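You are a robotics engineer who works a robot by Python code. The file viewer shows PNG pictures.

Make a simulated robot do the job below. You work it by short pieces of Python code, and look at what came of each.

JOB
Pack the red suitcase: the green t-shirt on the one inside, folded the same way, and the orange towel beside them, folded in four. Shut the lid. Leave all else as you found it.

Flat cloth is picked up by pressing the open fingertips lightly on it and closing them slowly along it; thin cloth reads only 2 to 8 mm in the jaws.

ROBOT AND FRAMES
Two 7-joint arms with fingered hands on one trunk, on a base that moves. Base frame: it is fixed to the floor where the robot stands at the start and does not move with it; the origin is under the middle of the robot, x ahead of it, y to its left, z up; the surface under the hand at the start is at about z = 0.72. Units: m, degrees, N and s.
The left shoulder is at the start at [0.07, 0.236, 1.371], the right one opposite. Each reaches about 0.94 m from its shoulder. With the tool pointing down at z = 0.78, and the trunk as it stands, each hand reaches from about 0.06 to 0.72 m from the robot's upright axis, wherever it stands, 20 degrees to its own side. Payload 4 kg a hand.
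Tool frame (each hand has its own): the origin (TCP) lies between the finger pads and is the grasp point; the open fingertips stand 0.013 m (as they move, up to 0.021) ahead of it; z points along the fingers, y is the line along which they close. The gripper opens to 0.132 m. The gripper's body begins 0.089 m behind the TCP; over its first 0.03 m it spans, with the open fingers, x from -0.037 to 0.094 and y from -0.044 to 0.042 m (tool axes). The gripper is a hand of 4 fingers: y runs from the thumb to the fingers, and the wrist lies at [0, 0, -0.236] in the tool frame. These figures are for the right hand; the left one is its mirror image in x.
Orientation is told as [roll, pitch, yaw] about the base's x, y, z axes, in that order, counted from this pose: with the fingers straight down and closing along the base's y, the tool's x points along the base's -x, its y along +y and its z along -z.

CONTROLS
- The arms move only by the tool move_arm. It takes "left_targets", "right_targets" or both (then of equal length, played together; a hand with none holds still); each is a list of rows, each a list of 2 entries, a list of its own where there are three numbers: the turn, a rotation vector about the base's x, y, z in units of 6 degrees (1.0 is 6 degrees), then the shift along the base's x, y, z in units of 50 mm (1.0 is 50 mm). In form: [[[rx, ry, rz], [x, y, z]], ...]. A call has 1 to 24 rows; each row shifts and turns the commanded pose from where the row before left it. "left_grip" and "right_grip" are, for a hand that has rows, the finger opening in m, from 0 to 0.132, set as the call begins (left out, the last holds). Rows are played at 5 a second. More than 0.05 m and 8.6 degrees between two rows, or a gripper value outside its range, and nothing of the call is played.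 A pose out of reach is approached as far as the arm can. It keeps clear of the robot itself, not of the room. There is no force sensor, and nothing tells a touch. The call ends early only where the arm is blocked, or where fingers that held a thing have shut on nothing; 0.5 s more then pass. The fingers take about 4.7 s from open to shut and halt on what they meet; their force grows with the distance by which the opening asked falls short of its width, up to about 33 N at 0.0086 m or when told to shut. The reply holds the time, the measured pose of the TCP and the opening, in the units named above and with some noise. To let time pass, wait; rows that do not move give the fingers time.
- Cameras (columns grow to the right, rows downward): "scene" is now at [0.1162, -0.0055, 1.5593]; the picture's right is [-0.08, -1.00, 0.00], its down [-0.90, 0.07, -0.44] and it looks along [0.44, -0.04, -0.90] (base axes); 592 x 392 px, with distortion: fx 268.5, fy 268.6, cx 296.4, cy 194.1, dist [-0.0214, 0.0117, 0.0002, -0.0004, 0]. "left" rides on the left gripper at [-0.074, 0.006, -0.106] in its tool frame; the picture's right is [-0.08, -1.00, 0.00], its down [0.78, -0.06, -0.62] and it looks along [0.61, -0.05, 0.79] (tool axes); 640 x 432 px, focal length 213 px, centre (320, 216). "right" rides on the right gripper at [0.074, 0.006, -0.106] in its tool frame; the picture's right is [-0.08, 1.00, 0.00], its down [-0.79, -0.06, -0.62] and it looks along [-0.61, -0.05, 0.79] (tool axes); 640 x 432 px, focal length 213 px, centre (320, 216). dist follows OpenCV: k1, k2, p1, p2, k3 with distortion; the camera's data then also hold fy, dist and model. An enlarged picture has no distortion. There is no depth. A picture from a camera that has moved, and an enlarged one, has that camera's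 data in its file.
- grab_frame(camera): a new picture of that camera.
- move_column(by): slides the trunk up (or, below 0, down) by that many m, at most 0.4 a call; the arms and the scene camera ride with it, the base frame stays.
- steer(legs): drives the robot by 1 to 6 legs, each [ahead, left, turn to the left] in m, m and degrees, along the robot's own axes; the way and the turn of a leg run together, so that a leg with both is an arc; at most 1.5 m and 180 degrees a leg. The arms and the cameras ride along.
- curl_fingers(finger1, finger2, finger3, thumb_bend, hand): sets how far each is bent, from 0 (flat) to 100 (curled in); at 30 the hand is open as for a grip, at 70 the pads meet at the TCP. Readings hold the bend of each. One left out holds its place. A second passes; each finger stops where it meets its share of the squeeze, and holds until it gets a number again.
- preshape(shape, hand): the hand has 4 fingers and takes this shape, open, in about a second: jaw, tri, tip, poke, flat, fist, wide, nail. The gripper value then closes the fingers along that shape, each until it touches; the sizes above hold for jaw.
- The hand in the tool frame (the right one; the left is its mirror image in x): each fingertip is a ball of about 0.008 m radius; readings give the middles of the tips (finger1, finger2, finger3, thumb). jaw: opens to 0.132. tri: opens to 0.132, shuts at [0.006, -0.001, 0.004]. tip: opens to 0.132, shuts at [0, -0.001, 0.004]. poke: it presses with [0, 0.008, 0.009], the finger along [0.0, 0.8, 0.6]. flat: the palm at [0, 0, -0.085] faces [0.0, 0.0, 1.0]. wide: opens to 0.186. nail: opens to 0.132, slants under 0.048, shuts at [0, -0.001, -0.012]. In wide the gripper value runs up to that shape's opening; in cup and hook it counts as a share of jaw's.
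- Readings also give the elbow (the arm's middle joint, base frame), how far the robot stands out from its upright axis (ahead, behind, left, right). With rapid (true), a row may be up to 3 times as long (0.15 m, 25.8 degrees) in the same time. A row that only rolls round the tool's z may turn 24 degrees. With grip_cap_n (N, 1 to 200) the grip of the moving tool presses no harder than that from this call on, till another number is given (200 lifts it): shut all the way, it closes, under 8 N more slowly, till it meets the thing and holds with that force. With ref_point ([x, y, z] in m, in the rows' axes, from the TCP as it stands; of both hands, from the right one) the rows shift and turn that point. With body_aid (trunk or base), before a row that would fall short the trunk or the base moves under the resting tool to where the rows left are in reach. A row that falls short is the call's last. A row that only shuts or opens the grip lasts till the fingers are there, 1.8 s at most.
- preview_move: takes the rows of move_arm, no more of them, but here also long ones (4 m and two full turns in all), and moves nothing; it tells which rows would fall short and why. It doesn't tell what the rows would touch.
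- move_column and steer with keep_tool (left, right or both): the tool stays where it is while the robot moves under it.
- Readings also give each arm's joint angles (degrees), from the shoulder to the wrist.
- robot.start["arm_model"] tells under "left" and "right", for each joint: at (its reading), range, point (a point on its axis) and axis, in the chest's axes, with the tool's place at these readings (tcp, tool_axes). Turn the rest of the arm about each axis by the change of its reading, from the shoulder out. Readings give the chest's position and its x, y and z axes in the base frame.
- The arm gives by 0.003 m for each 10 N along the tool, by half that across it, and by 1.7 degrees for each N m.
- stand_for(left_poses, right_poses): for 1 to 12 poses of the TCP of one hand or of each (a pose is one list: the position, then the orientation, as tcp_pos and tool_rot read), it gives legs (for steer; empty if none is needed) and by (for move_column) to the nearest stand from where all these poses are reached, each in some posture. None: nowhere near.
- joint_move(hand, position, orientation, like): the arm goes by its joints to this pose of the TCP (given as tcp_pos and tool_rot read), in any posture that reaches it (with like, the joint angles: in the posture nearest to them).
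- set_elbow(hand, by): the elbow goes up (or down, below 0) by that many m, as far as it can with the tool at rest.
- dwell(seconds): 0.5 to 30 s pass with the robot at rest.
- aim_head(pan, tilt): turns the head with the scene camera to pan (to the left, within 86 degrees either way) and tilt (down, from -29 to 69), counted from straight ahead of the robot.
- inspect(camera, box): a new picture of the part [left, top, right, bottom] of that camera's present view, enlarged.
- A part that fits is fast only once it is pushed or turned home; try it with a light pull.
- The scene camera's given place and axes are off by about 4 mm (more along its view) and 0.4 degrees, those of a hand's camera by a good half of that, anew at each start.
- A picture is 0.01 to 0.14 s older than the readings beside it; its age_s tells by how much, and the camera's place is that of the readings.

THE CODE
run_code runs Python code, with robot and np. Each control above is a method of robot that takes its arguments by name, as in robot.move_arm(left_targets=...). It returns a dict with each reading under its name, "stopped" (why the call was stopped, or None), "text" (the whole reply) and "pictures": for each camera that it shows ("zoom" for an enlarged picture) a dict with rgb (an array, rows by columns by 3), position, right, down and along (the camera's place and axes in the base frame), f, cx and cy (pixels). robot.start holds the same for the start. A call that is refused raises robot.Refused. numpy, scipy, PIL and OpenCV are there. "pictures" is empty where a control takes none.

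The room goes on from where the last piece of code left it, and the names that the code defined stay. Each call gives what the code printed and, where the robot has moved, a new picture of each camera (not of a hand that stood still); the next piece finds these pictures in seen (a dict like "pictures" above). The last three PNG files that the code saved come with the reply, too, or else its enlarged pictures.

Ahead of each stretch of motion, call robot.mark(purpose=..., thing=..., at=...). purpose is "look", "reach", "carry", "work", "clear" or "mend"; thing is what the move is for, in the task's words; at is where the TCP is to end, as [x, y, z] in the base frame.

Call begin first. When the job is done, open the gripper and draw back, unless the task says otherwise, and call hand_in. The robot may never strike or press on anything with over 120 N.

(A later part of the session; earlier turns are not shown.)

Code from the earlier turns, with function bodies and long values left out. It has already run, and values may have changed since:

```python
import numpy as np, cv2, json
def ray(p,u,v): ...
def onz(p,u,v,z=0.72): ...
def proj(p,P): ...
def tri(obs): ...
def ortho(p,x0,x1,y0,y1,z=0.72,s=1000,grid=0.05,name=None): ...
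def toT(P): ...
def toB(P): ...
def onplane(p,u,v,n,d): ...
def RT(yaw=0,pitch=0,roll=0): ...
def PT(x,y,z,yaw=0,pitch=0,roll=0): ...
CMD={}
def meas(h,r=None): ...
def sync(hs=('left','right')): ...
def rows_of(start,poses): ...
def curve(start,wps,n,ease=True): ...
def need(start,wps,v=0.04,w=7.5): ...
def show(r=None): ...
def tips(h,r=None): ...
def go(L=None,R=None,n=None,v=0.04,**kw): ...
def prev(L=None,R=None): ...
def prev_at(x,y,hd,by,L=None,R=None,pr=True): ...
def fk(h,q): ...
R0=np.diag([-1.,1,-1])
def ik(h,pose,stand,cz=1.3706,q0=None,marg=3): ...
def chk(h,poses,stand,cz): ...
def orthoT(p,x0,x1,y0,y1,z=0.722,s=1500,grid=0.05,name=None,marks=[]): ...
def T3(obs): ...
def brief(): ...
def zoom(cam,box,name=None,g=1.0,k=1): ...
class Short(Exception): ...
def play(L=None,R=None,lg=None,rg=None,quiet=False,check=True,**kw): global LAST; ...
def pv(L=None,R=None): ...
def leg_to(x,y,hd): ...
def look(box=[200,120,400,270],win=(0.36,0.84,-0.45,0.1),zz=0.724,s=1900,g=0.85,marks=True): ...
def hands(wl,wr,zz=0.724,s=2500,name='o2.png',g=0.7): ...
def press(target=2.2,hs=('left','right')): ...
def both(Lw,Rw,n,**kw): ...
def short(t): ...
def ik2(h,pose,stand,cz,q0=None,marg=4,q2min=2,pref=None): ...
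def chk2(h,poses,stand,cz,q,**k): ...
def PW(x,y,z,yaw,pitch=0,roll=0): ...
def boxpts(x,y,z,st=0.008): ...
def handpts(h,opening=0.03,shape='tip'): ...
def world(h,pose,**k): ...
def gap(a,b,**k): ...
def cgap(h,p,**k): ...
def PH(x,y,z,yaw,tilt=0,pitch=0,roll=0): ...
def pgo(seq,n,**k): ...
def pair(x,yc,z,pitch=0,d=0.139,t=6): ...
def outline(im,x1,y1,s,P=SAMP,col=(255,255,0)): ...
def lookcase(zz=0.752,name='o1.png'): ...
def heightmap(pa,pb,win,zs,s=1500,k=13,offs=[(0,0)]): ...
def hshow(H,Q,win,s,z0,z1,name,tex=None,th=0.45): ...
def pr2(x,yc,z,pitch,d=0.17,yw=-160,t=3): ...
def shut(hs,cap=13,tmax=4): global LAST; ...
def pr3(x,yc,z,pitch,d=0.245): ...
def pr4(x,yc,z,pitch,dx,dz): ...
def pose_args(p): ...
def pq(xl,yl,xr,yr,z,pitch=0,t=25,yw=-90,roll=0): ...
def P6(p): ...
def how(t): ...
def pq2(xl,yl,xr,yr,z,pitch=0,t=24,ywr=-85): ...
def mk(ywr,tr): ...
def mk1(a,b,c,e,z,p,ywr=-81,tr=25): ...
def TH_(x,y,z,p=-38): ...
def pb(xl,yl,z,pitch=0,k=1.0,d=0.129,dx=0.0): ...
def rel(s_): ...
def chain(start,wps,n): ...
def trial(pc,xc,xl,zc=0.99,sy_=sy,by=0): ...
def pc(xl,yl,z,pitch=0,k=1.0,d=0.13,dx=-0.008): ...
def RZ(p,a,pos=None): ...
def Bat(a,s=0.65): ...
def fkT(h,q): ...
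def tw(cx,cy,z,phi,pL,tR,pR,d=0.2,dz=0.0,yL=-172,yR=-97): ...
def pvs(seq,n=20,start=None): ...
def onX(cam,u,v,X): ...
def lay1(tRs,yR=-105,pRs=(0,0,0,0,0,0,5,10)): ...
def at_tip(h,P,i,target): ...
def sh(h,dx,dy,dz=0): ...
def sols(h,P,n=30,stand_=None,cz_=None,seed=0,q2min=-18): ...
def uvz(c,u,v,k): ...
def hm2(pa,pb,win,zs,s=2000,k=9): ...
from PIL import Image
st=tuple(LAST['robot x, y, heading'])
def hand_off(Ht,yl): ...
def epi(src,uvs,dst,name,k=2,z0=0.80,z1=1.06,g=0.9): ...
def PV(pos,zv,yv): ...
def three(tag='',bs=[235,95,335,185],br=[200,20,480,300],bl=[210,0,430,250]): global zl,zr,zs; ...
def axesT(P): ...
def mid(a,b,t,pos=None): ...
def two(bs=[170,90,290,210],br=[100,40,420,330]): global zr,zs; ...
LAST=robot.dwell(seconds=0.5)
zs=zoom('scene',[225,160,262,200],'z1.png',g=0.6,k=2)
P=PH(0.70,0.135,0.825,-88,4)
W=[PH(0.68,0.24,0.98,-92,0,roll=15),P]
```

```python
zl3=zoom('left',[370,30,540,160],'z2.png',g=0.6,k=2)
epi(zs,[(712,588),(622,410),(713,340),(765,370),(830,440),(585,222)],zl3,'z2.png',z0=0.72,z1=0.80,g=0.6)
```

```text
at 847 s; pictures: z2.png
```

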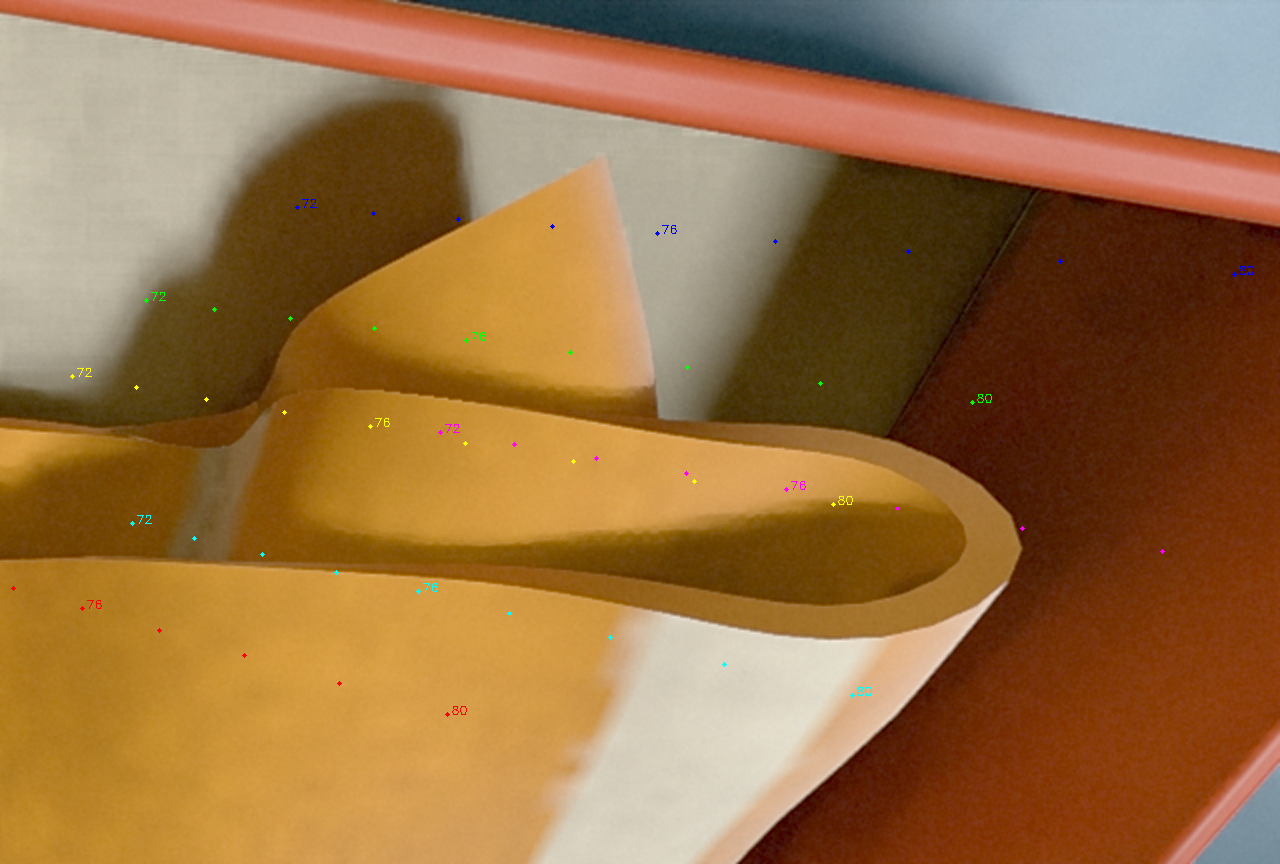

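```python
robot.mark(purpose='work',thing='orange towel (slide it square)',at=[float(v) for v in toB([0.745,0.15,0.75])])
go([PH(0.714,0.16,0.79,-86,1),PH(0.716,0.166,0.753,-85,0)],None,n=7,lg=0.02); brief()
press(2.2,hs=('left',)); print(tips('left').round(4))
zl=zoom('left',[130,0,540,300],'z1.png',g=0.7,k=2)
```

```text
t 848.8 stopped None base [0.0874, -0.0131, 8.0] chest z 1.3335
  left T [0.7175 0.1675 0.7553] rpy [  0.1   0.4 -85.3] err mm [1.2 1.7 2.3] w 0.0193 bend [66.0, 66.0, 67.0, 65.0] q [74.6, 9.8, -124.7, 41.3, -52.8, 15.0, 136.4]
  right T [ 0.5492 -0.0812  0.8899] rpy [ 28.2   4.9 -91.9] err mm [-0.6 -1.3 -0.1] w 0.0562 bend [42.0, 42.0, 42.0, 67.0] q [3.3, 4.2, -21.4, 117.0, -72.4, -92.1, 97.3]
848.8  | l cmd z 0.7530 dz 2.3 tipz [4.2 4.  3.7 1.8] tipy [ 16.   16.6  14.7 -14.6] w 0.0193 | r cmd z 0.8900 dz -0.1 tipz [5.1 7.1 6.5 2.4] tipy [ 53.6  54.2  53.6 -13.1] w 0.0562
[[0.7353 0.1464 0.751 ]
 [0.734  0.1691 0.7513]
 [0.7303 0.1911 0.7518]
 [0.7029 0.1663 0.7535]]
at 849 s; pictures: scene, left, z1.png
```

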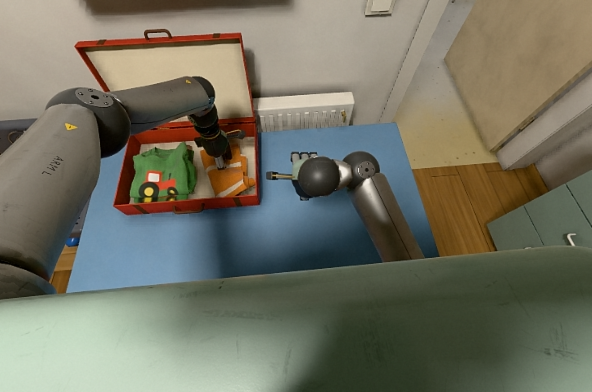

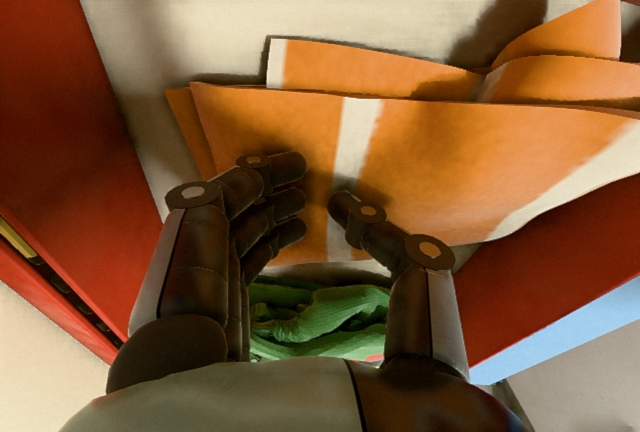

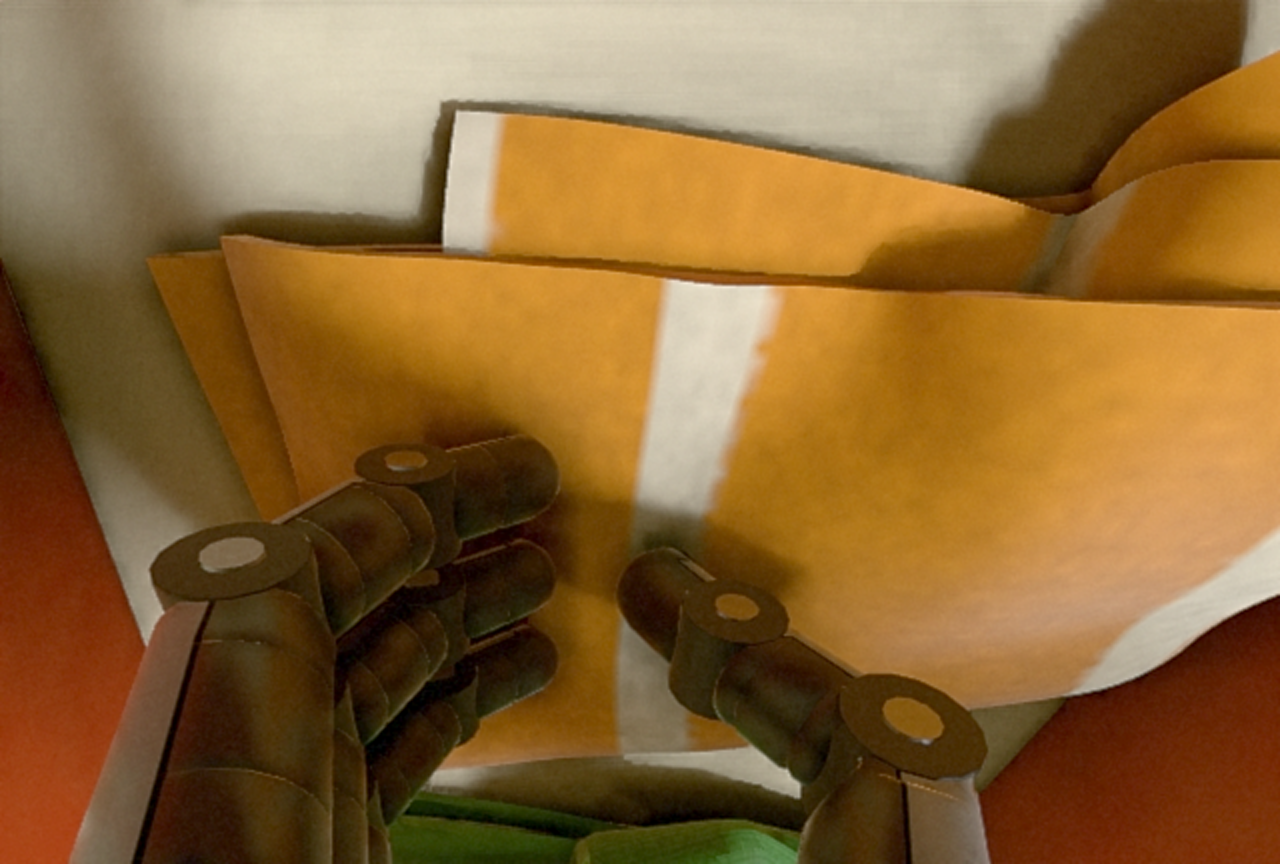

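```python
W=[PH(0.717,0.166,0.7508,-85,0),PH(0.732,0.158,0.7505,-89,0),PH(0.748,0.151,0.7505,-93,0)]
print(pv(W,None),cgap('left',W[-1],opening=0.02,shape='jaw'))
go(W,None,n=8); brief(); print(tips('left').round(4))
zl=zoom('left',[130,0,600,300],'z1.png',g=0.7,k=2)
zs=zoom('scene',[190,130,270,210],'z2.png',g=0.7,k=2)
```

```text
every row is in reach 0.030435162577389513
t 850.9 stopped None base [0.0874, -0.0131, 8.0] chest z 1.3338
  left T [0.7487 0.1533 0.7537] rpy [ -0.    0.3 -92.8] err mm [0.3 2.4 3.2] w 0.0175 bend [66.0, 67.0, 68.0, 64.0] q [69.0, -4.2, -145.2, 15.6, -45.6, 38.6, 134.5]
  right T [ 0.5489 -0.081   0.8903] rpy [ 28.2   4.9 -91.9] err mm [-1.  -1.2  0.3] w 0.0562 bend [42.0, 42.0, 42.0, 67.0] q [3.4, 4.3, -21.5, 116.8, -72.4, -92.0, 97.3]
850.9  | l cmd z 0.7505 dz 3.2 tipz [4.8 4.3 2.8 3.3] tipy [ 14.6  13.8  12.5 -18.4] w 0.0175 | r cmd z 0.8900 dz 0.3 tipz [5.1 7.1 6.5 2.4] tipy [ 53.6  54.2  53.6 -13.1] w 0.0562
[[0.7621 0.1299 0.7488]
 [0.7624 0.1521 0.7494]
 [0.7623 0.1758 0.751 ]
 [0.7303 0.1544 0.7504]]
at 851 s; pictures: scene, left, z1.png, z2.png
```

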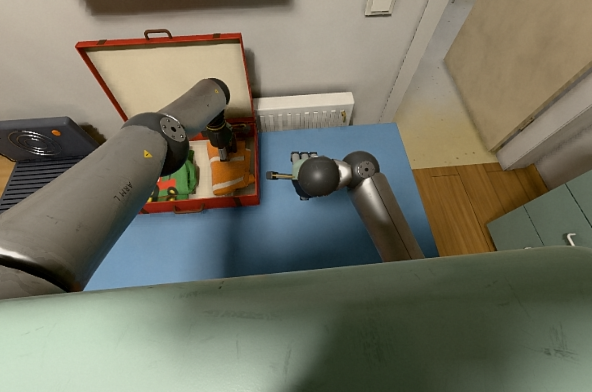

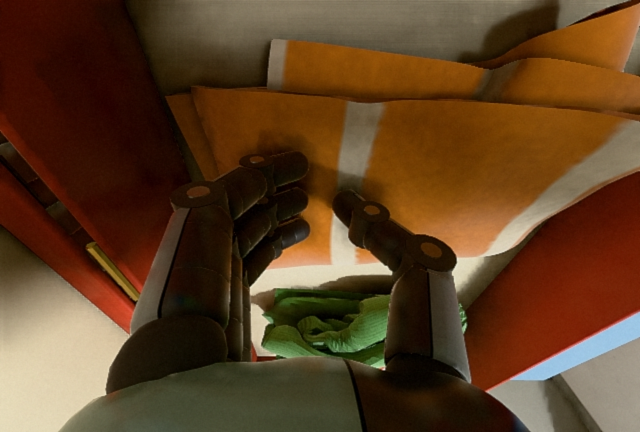

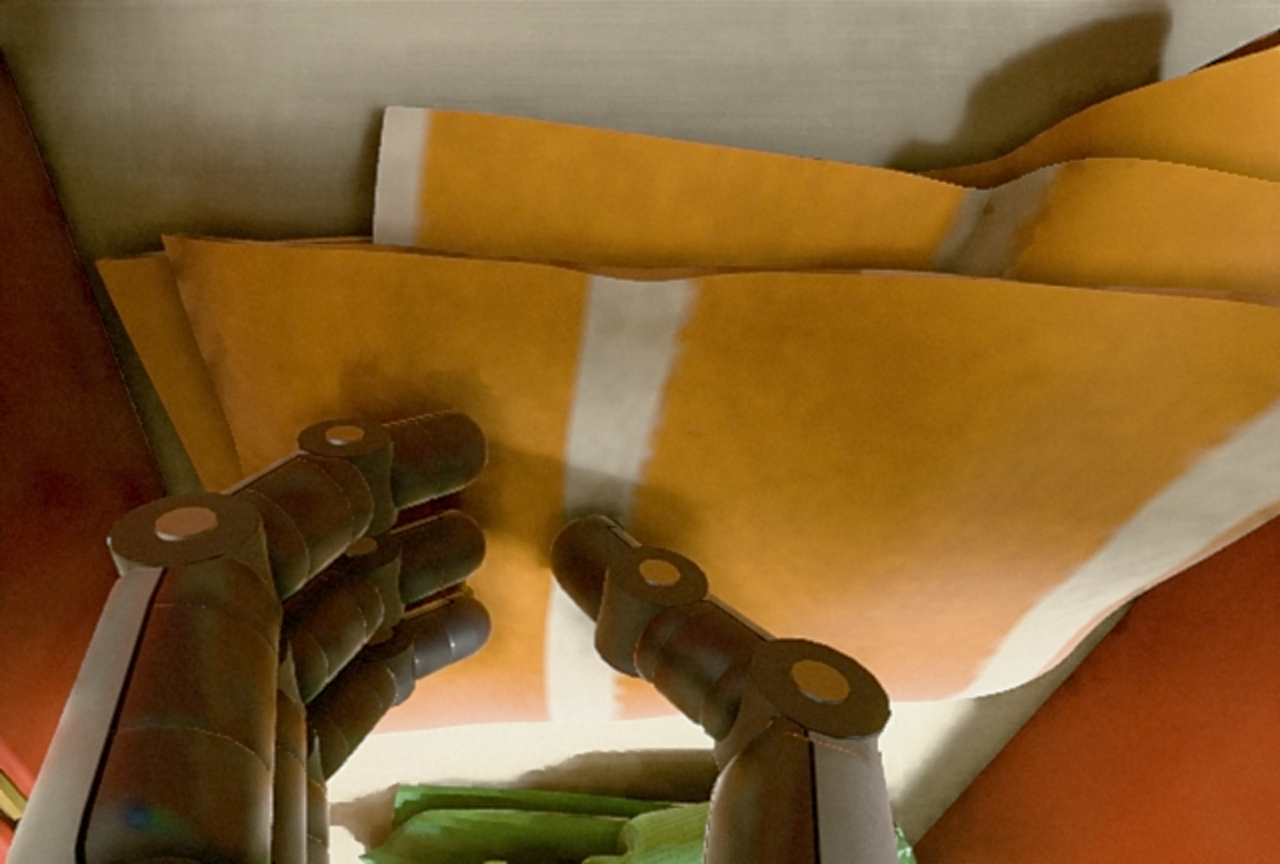

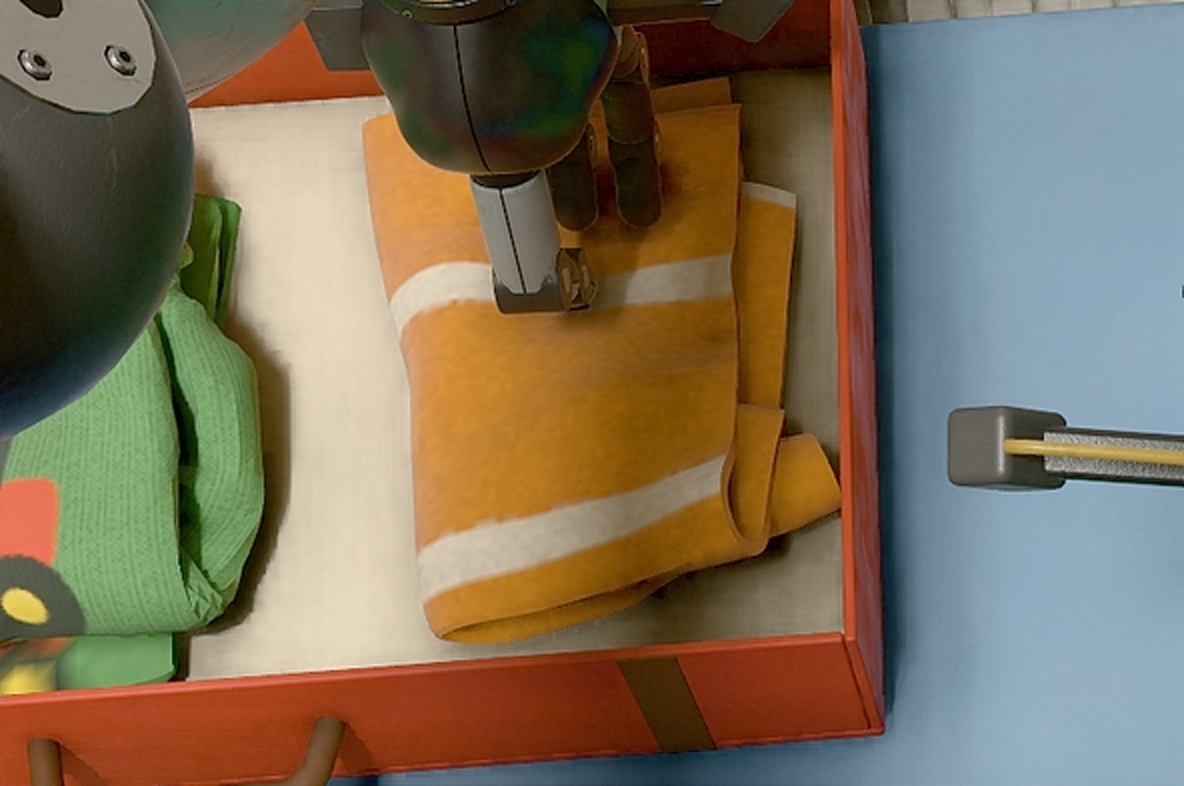

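```python
zs=zoom('scene',[215,162,262,200],'z1.png',g=0.55,k=2)
zl=zoom('left',[440,0,640,150],'z2.png',g=0.55,k=2)
zc=lookcase(0.75,'o1.png')
```

```text
at 851 s; pictures: z1.png, z2.png, o1.png
```

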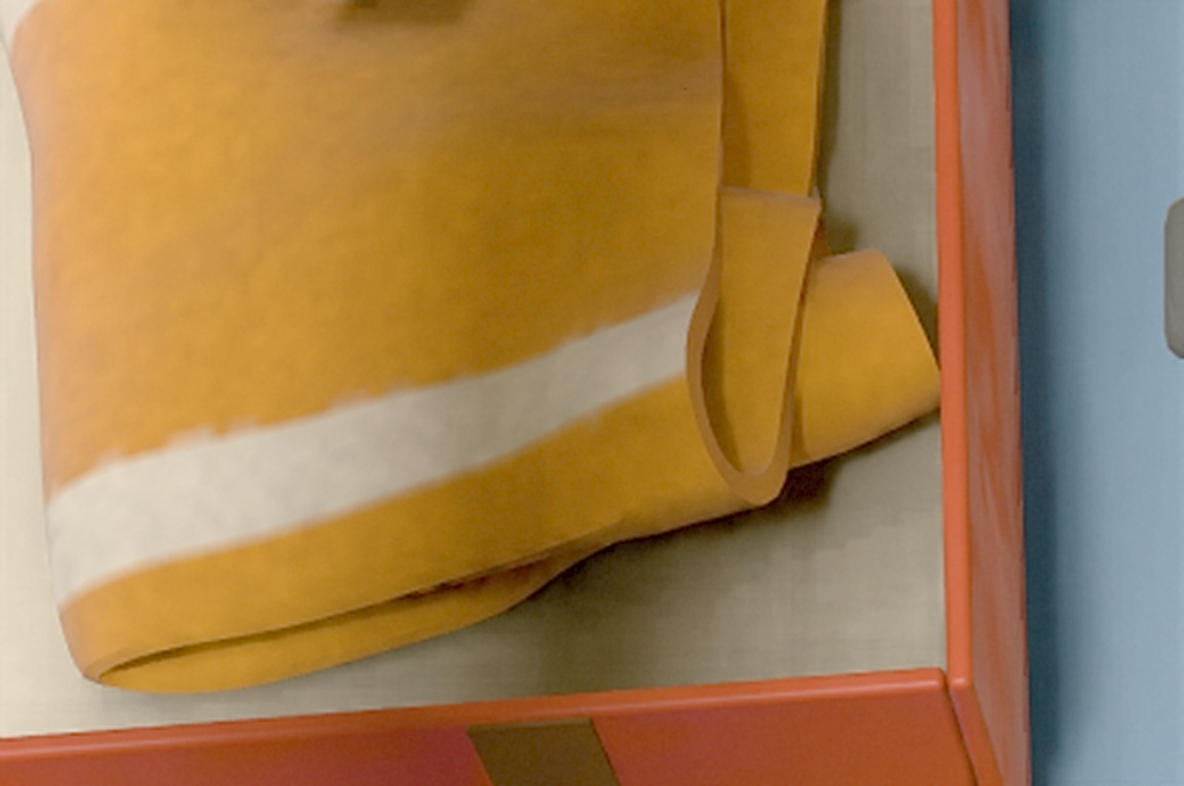

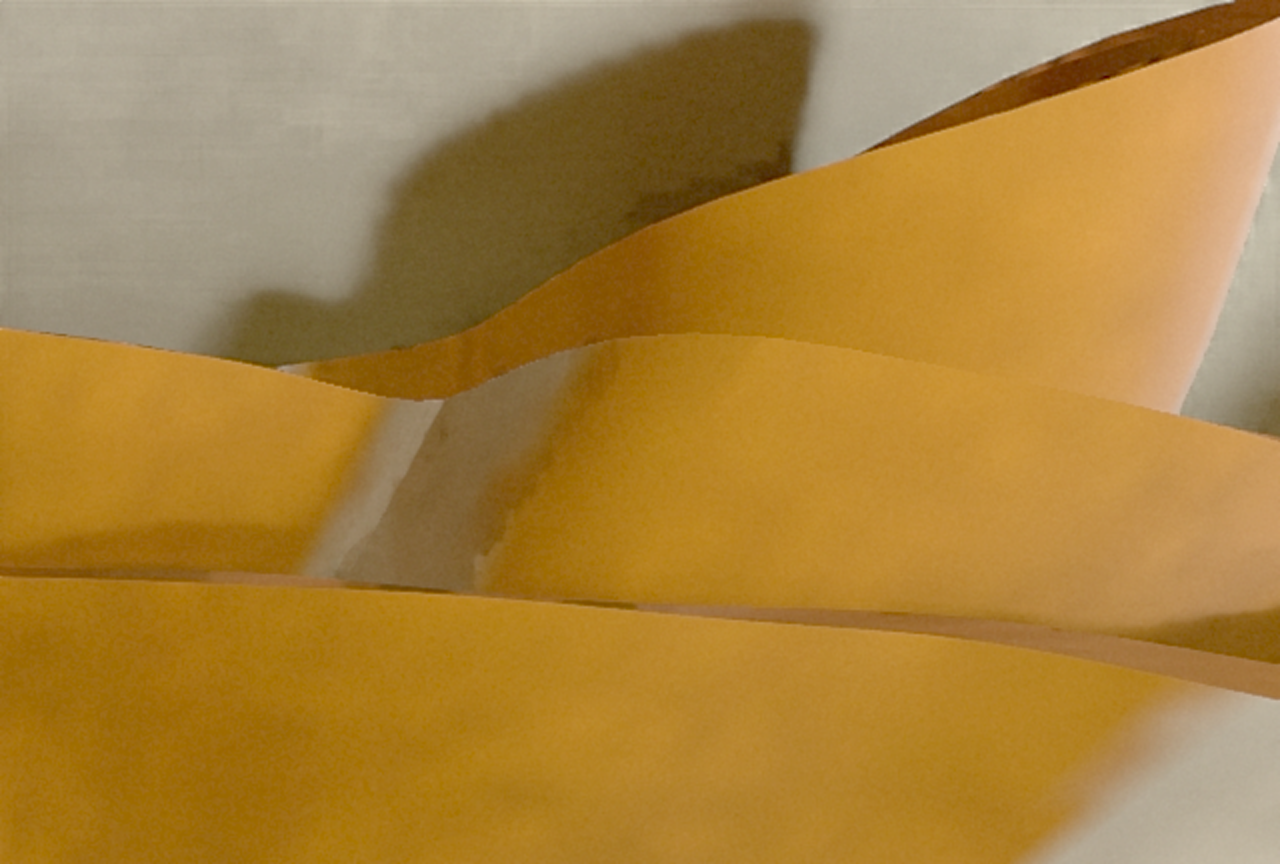

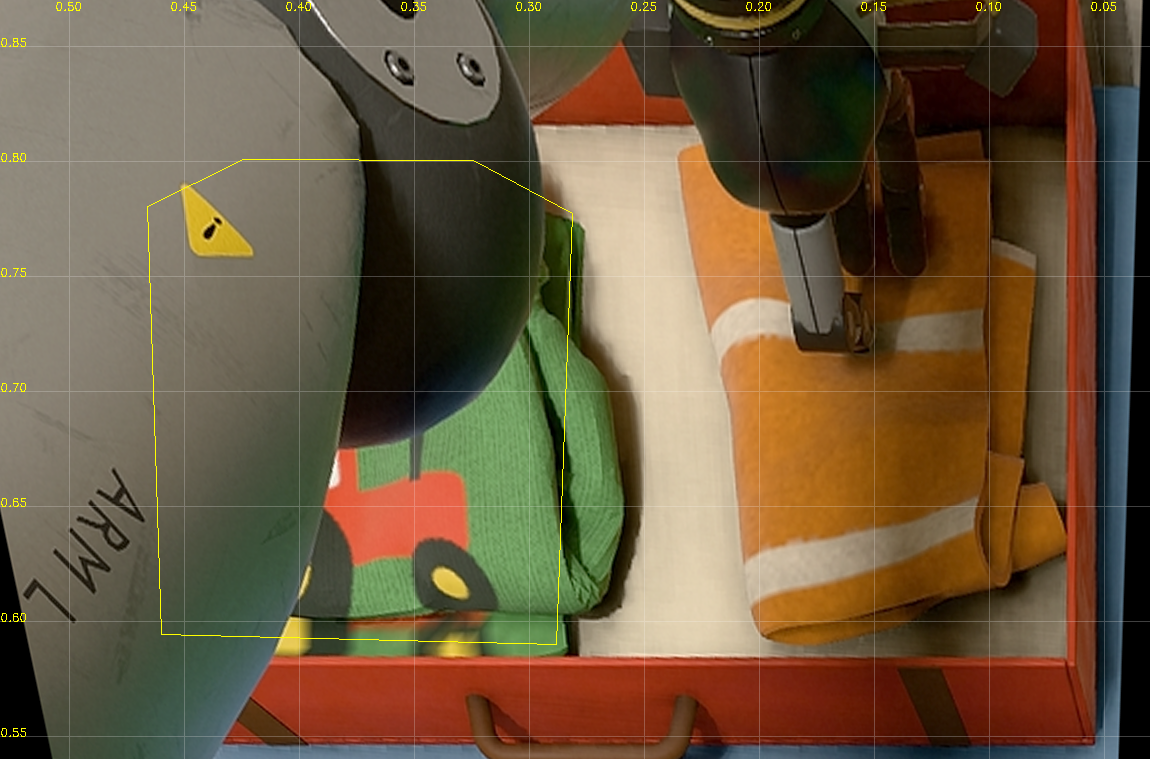

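```python
print(LAST['trunk travel left (down, up)'])
for nm,uv in (('strip far outer',(272,37)),('strip far inner',(267,86)),('outer edge',(420,100)),('strip edge mid',(400,53)),('step',(485,68))):
    print(nm,toT(onz(seen['left'],uv[0],uv[1],0.734)).round(4))
def tipP(P,tgt,t): 
    M=P[1].as_matrix()@R0; return (toB(tgt)-M@np.array(t),P[1])
O=PH(0,0,0,-180,0,roll=-8)
t2=[0,0.068,0.005]
S0=tipP(O,[0.728,0.090,0.742],t2); S1=tipP(O,[0.758,0.092,0.742],t2)
print(toT(S0[0]),toT(S1[0]),cgap('left',S0,opening=0.12,shape='jaw'),cgap('left',S1,opening=0.12,shape='jaw'))
up=PH(0.735,0.152,0.80,-105,0)
print(pv([up,PH(0.72,0.16,0.815,-145,0),S0,S1],None))
for by in (-0.05,-0.08): prev_at(*st,by,L=[up,PH(0.72,0.16,0.815,-145,0),S0,S1])
```

```text
[-0.814, 0.126]
strip far outer [0.7731 0.0752 0.734 ]
strip far inner [0.7777 0.0943 0.734 ]
outer edge [0.6985 0.0982 0.734 ]
strip edge mid [0.7141 0.0792 0.734 ]
step [0.6716 0.0836 0.734 ]
[0.728  0.1566 0.7564] [0.758  0.1586 0.7564] 0.0002786237482145387 0.0005769145105156768
left hand would fall short: row 4 (row 4: joint 3 at its end (1 is at the shoulder); short by 0.02 m and 0.0 degrees; another posture of the arm reach
(0.087, -0.013, 8.0, -0.05) every row is in reach
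(0.087, -0.013, 8.0, -0.08) every row is in reach
at 851 s; pictures: scene
```

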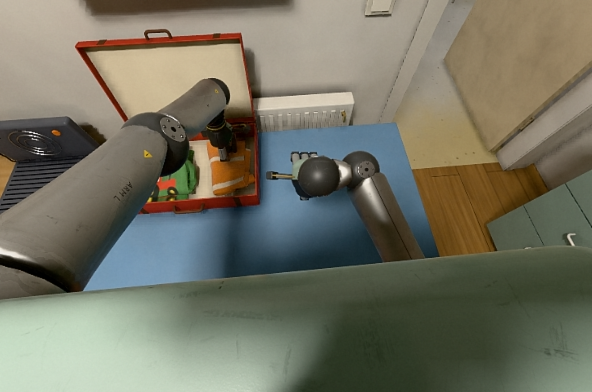

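```python
t2=[0,0.074,0.005]
S0=tipP(O,[0.728,0.088,0.742],t2)
robot.mark(purpose='reach',thing='orange towel (inner layers, to pull out their slack)',at=[float(v) for v in S0[0]])
play([PH(0.744,0.152,0.77,-93,0)],None,quiet=True)
hv=(S0[0]+np.array([0,0,0.11]),S0[1])
go([PH(0.725,0.16,0.815,-115,0),PH(0.72,0.163,0.85,-150,0,roll=-4),hv],None,n=15,lg=0.132)
LAST=robot.move_column(by=-0.06); sync(); show(); print(tips('left').round(4))
p=robot.grab_frame(camera='left')['pictures']['left']
Image.fromarray((255*(p['rgb']/255)**0.7).astype(np.uint8)).resize((1280,864),Image.LANCZOS).save('l.png')
hands((0.70,0.13),None,zz=0.734,s=4000)
```

```text
t 856.2 stopped None base [0.0874, -0.0131, 8.0] chest z 1.3342
  left T [0.7272 0.1614 0.8674] rpy [  -8.     0.2 -180. ] err mm [-0.9  0.7  0.1] w 0.1312 bend [30.0, 30.0, 30.0, 31.0] q [89.0, 10.0, -126.8, 55.6, -63.8, 13.6, 50.0]
  right T [ 0.5497 -0.0811  0.8897] rpy [ 28.1   4.9 -91.9] err mm [-0.2 -1.1 -0.3] w 0.0562 bend [42.0, 42.0, 42.0, 67.0] q [3.4, 4.6, -21.7, 116.9, -72.4, -91.9, 97.7]
t 857.5 stopped None base [0.0874, -0.0131, 8.0] chest z 1.2733
  left T [0.7272 0.1624 0.8077] rpy [  -8.     0.2 -180. ] err mm [0. 0. 0.] w 0.1312 bend [30.0, 30.0, 30.0, 31.0] q [89.2, 10.0, -127.0, 55.8, -63.7, 13.8, 50.2]
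  right T [ 0.5496 -0.0806  0.8301] rpy [ 28.2   4.9 -91.9] err mm [0. 0. 0.] w 0.0562 bend [42.0, 42.0, 42.0, 67.0] q [3.2, 4.3, -21.5, 117.1, -71.8, -92.2, 96.8]
[[0.704  0.0904 0.7921]
 [0.7271 0.0898 0.7927]
 [0.7504 0.0911 0.7931]
 [0.727  0.2362 0.8147]]
at 858 s; pictures: scene, right, left, l.png, o2.png
```

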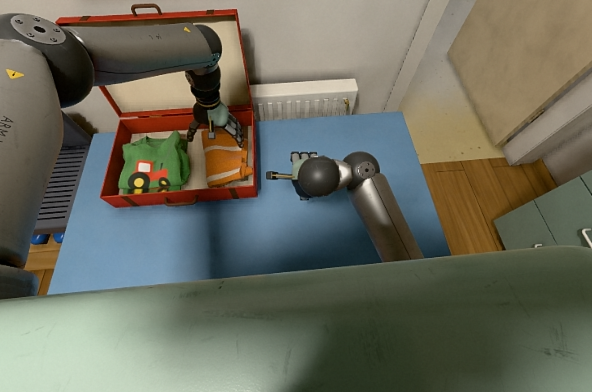

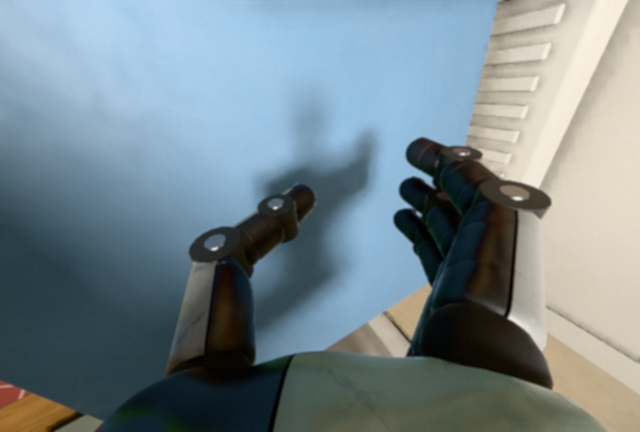

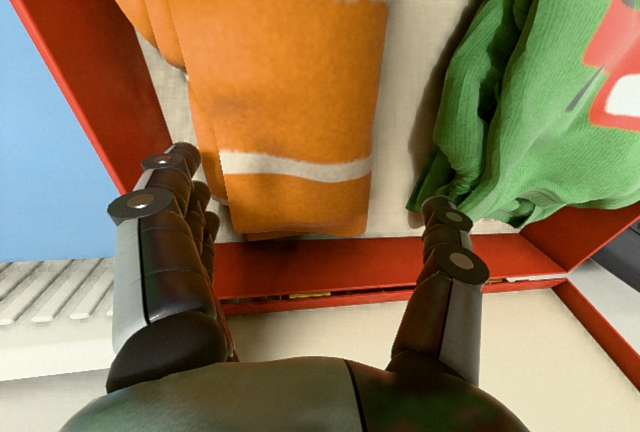

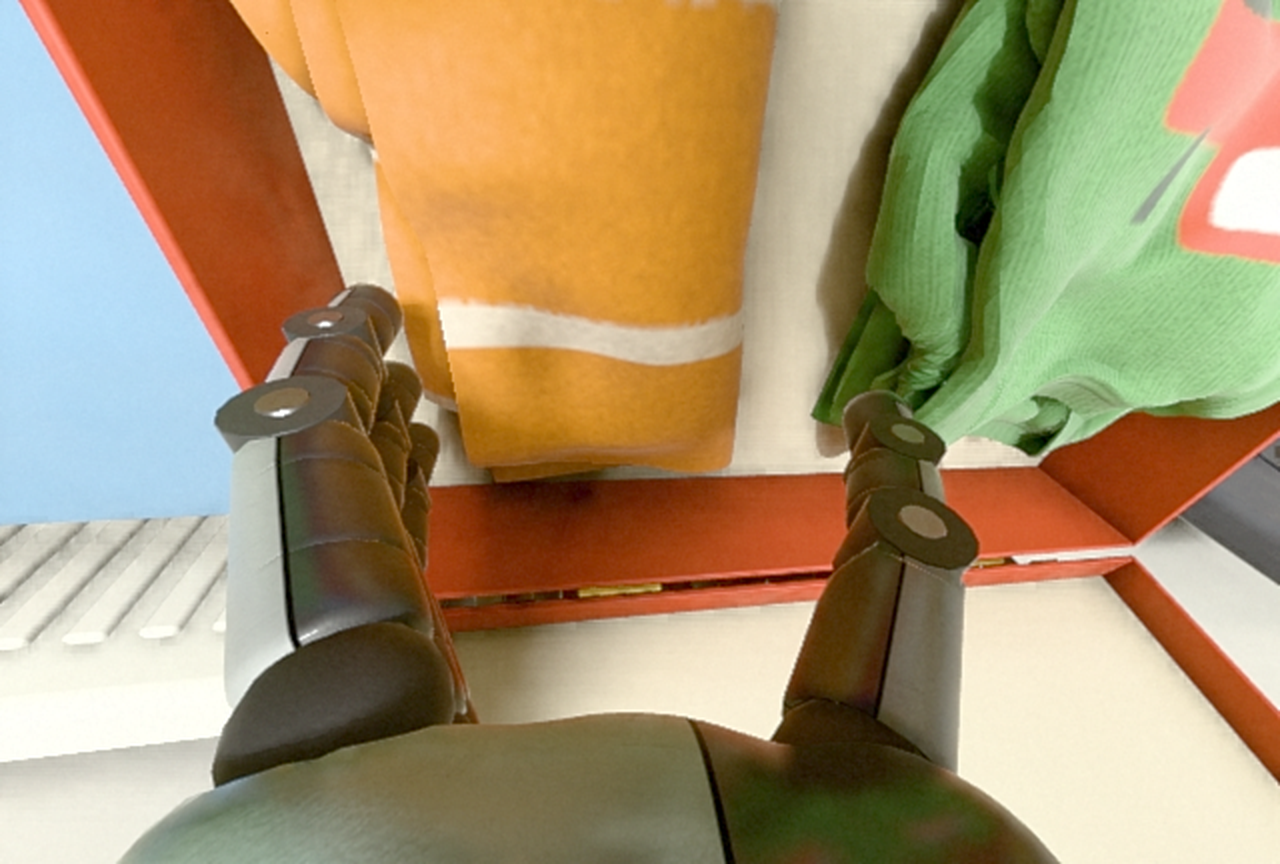

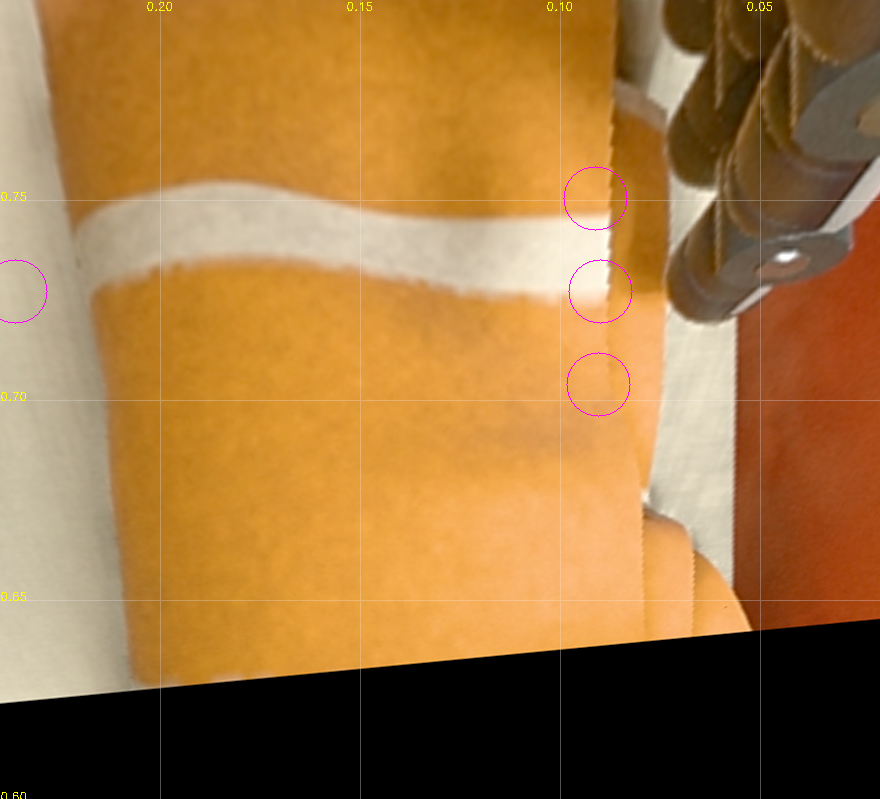

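```python
go([tipP(O,[0.732,0.083,0.75],t2)],None,n=4); brief(); print(tips('left').round(4))
zl=zoom('left',[100,40,300,280],'z1.png',g=0.6,k=2)
hands((0.72,0.13),None,zz=0.738,s=4000)
zs=zoom('scene',[200,115,275,195],'z2.png',g=0.6,k=2)
```

```text
t 858.7 stopped None base [0.0874, -0.0131, 8.0] chest z 1.2749
  left T [0.732  0.1552 0.7653] rpy [  -8.    -0.1 -179.9] err mm [ 0.  -0.4  0. ] w 0.1312 bend [30.0, 30.0, 30.0, 31.0] q [81.9, 5.6, -125.8, 44.0, -63.2, 13.5, 45.3]
  right T [ 0.5501 -0.0812  0.8298] rpy [ 28.1   4.9 -91.9] err mm [ 0.6 -0.5 -0.3] w 0.0562 bend [42.0, 42.0, 42.0, 67.0] q [3.6, 5.0, -22.2, 116.8, -71.7, -91.7, 97.6]
858.7  | l cmd z 0.7653 dz 0.0 tipz [5.4 4.8 4.6 3.3] tipy [ 73.4  73.9  72.6 -74.1] w 0.1312 | r cmd z 0.8301 dz -0.3 tipz [5.1 7.1 6.5 2.4] tipy [ 53.6  54.2  53.6 -13.1] w 0.0562
[[0.7088 0.0832 0.7498]
 [0.7319 0.0827 0.7503]
 [0.7552 0.084  0.7506]
 [0.7317 0.2291 0.7723]]
at 859 s; pictures: scene, left, z1.png, o2.png, z2.png
```

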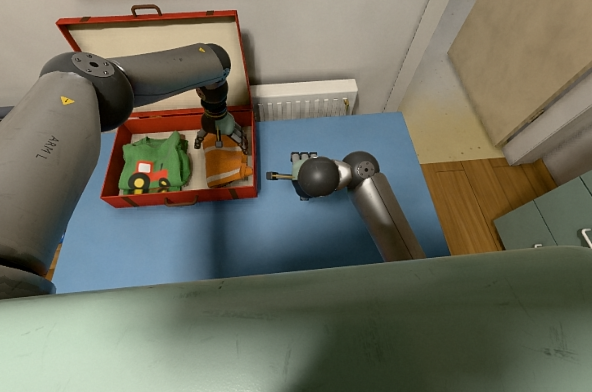

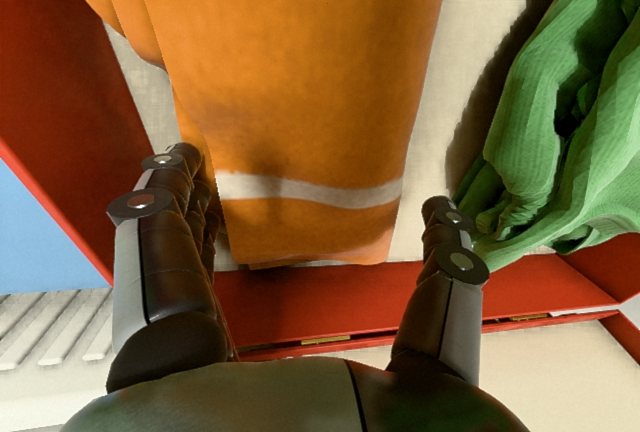

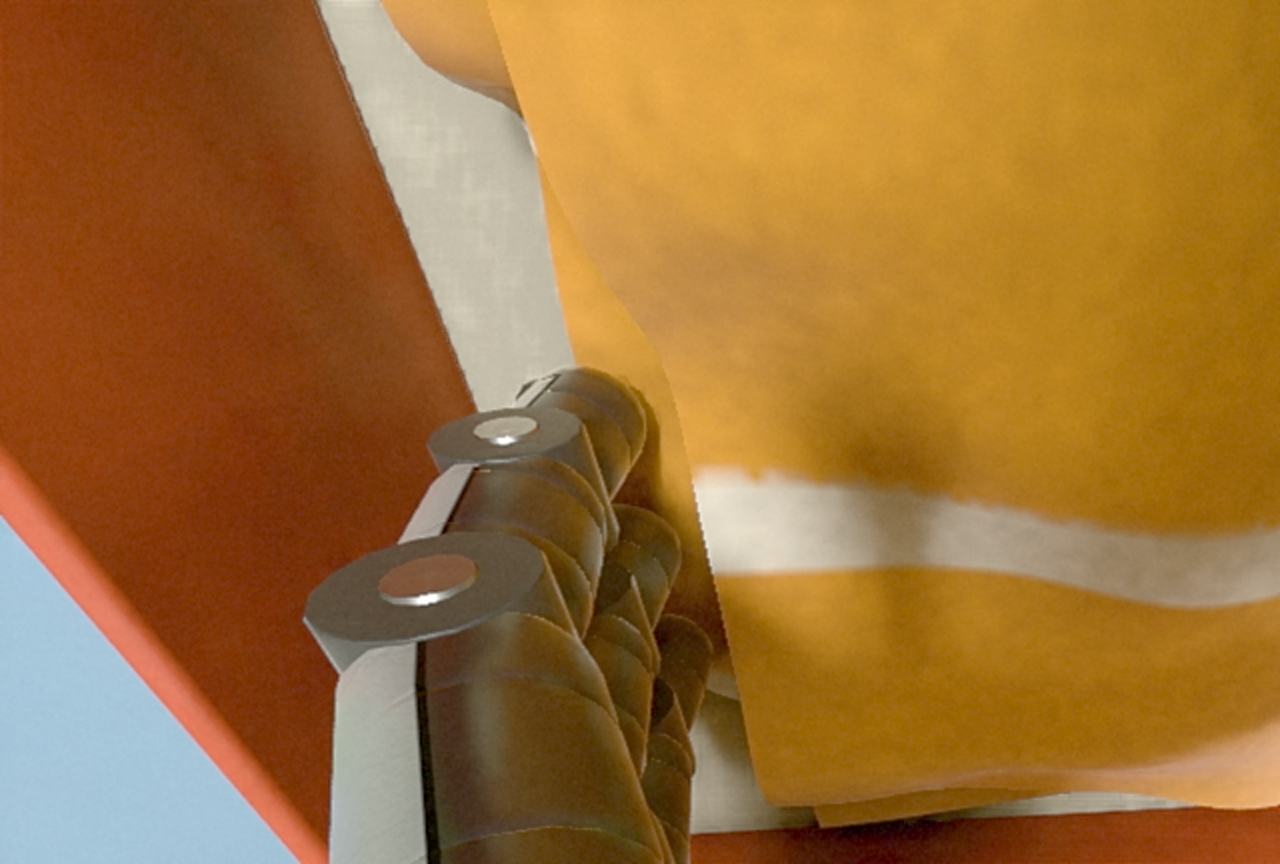

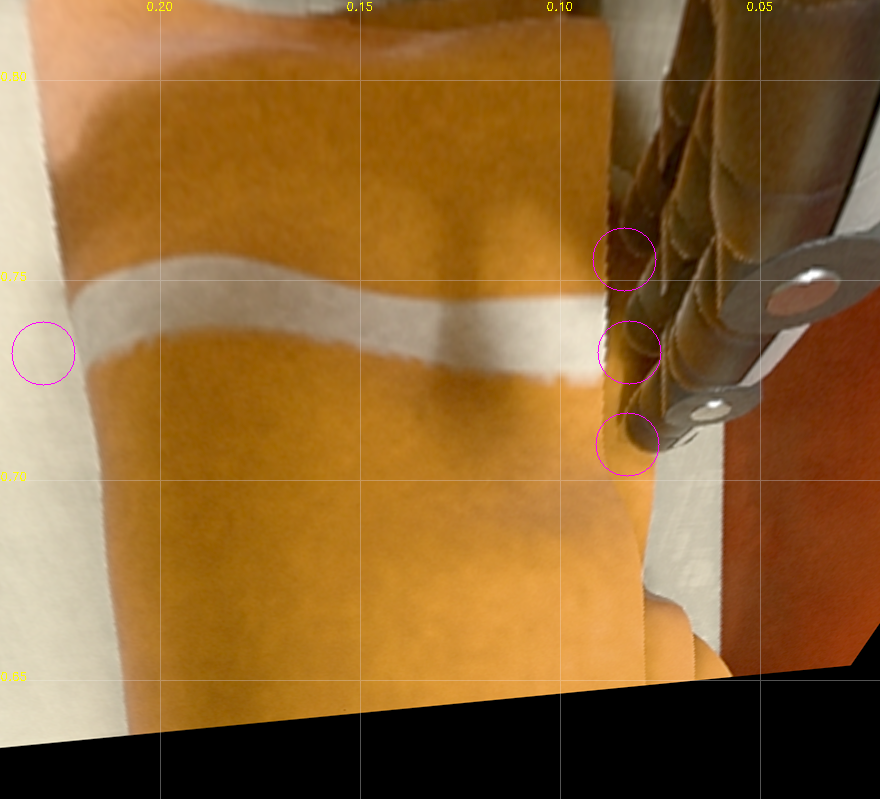

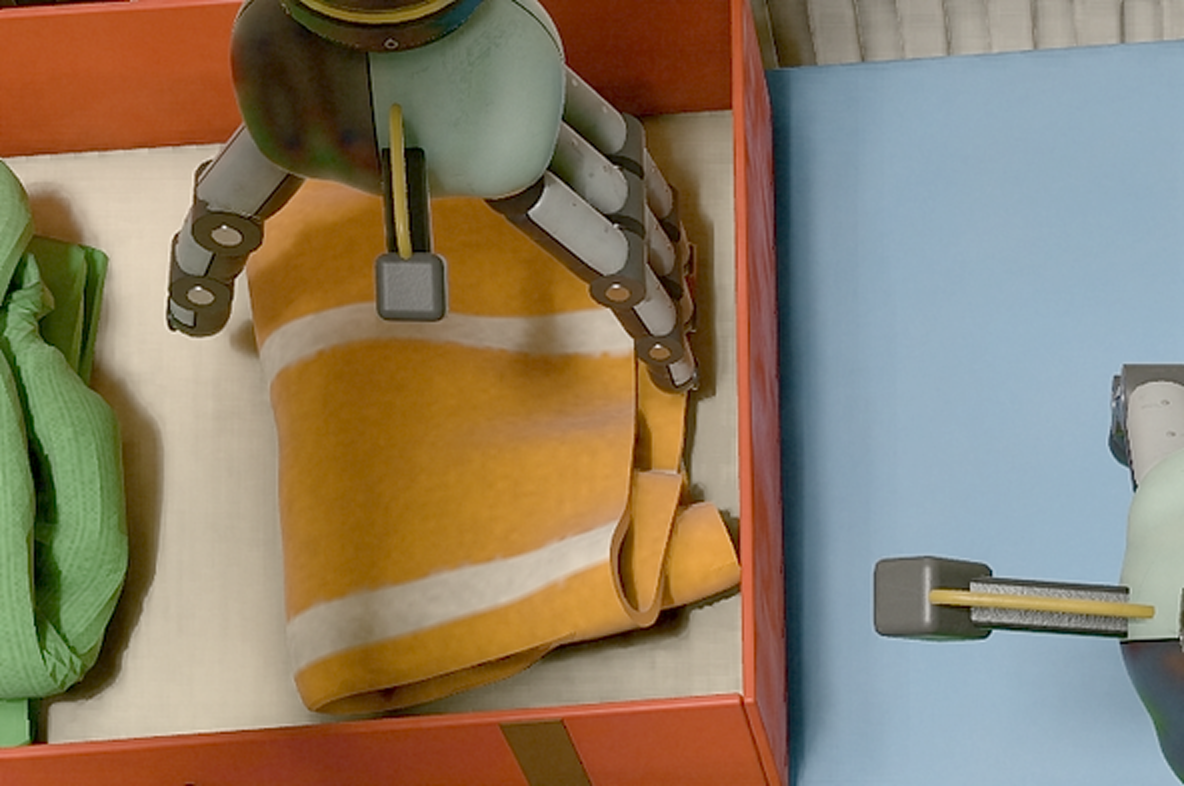

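```python
robot.mark(purpose='work',thing='orange towel (stroke the inner layers flat)',at=[float(v) for v in tipP(O,[0.758,0.087,0.741],t2)[0]])
play([tipP(O,[0.732,0.0845,0.741],t2)],None,quiet=True); brief()
press(1.6,hs=('left',)); print(tips('left').round(4))
zl=zoom('left',[100,40,300,280],'z1.png',g=0.6,k=2)
```

```text
859.2  | l cmd z 0.7563 dz 0.3 tipz [5.4 4.8 4.5 3.3] tipy [ 73.4  73.9  73.3 -74.1] w 0.1312 | r cmd z 0.8301 dz -0.2 tipz [5.1 7.1 6.5 2.4] tipy [ 53.6  54.2  53.6 -13.1] w 0.0562
859.8  | l cmd z 0.7545 dz 1.2 tipz [5.4 4.8 5.3 3.3] tipy [ 73.4  73.9  74.7 -74.1] w 0.1310 | r cmd z 0.8301 dz -0.2 tipz [5.1 7.1 6.5 2.4] tipy [ 53.6  54.2  53.6 -13.1] w 0.0562
[[0.7087 0.0846 0.7406]
 [0.7318 0.084  0.7412]
 [0.755  0.0833 0.7406]
 [0.7315 0.2305 0.7622]]
at 860 s; pictures: scene, left, z1.png
```

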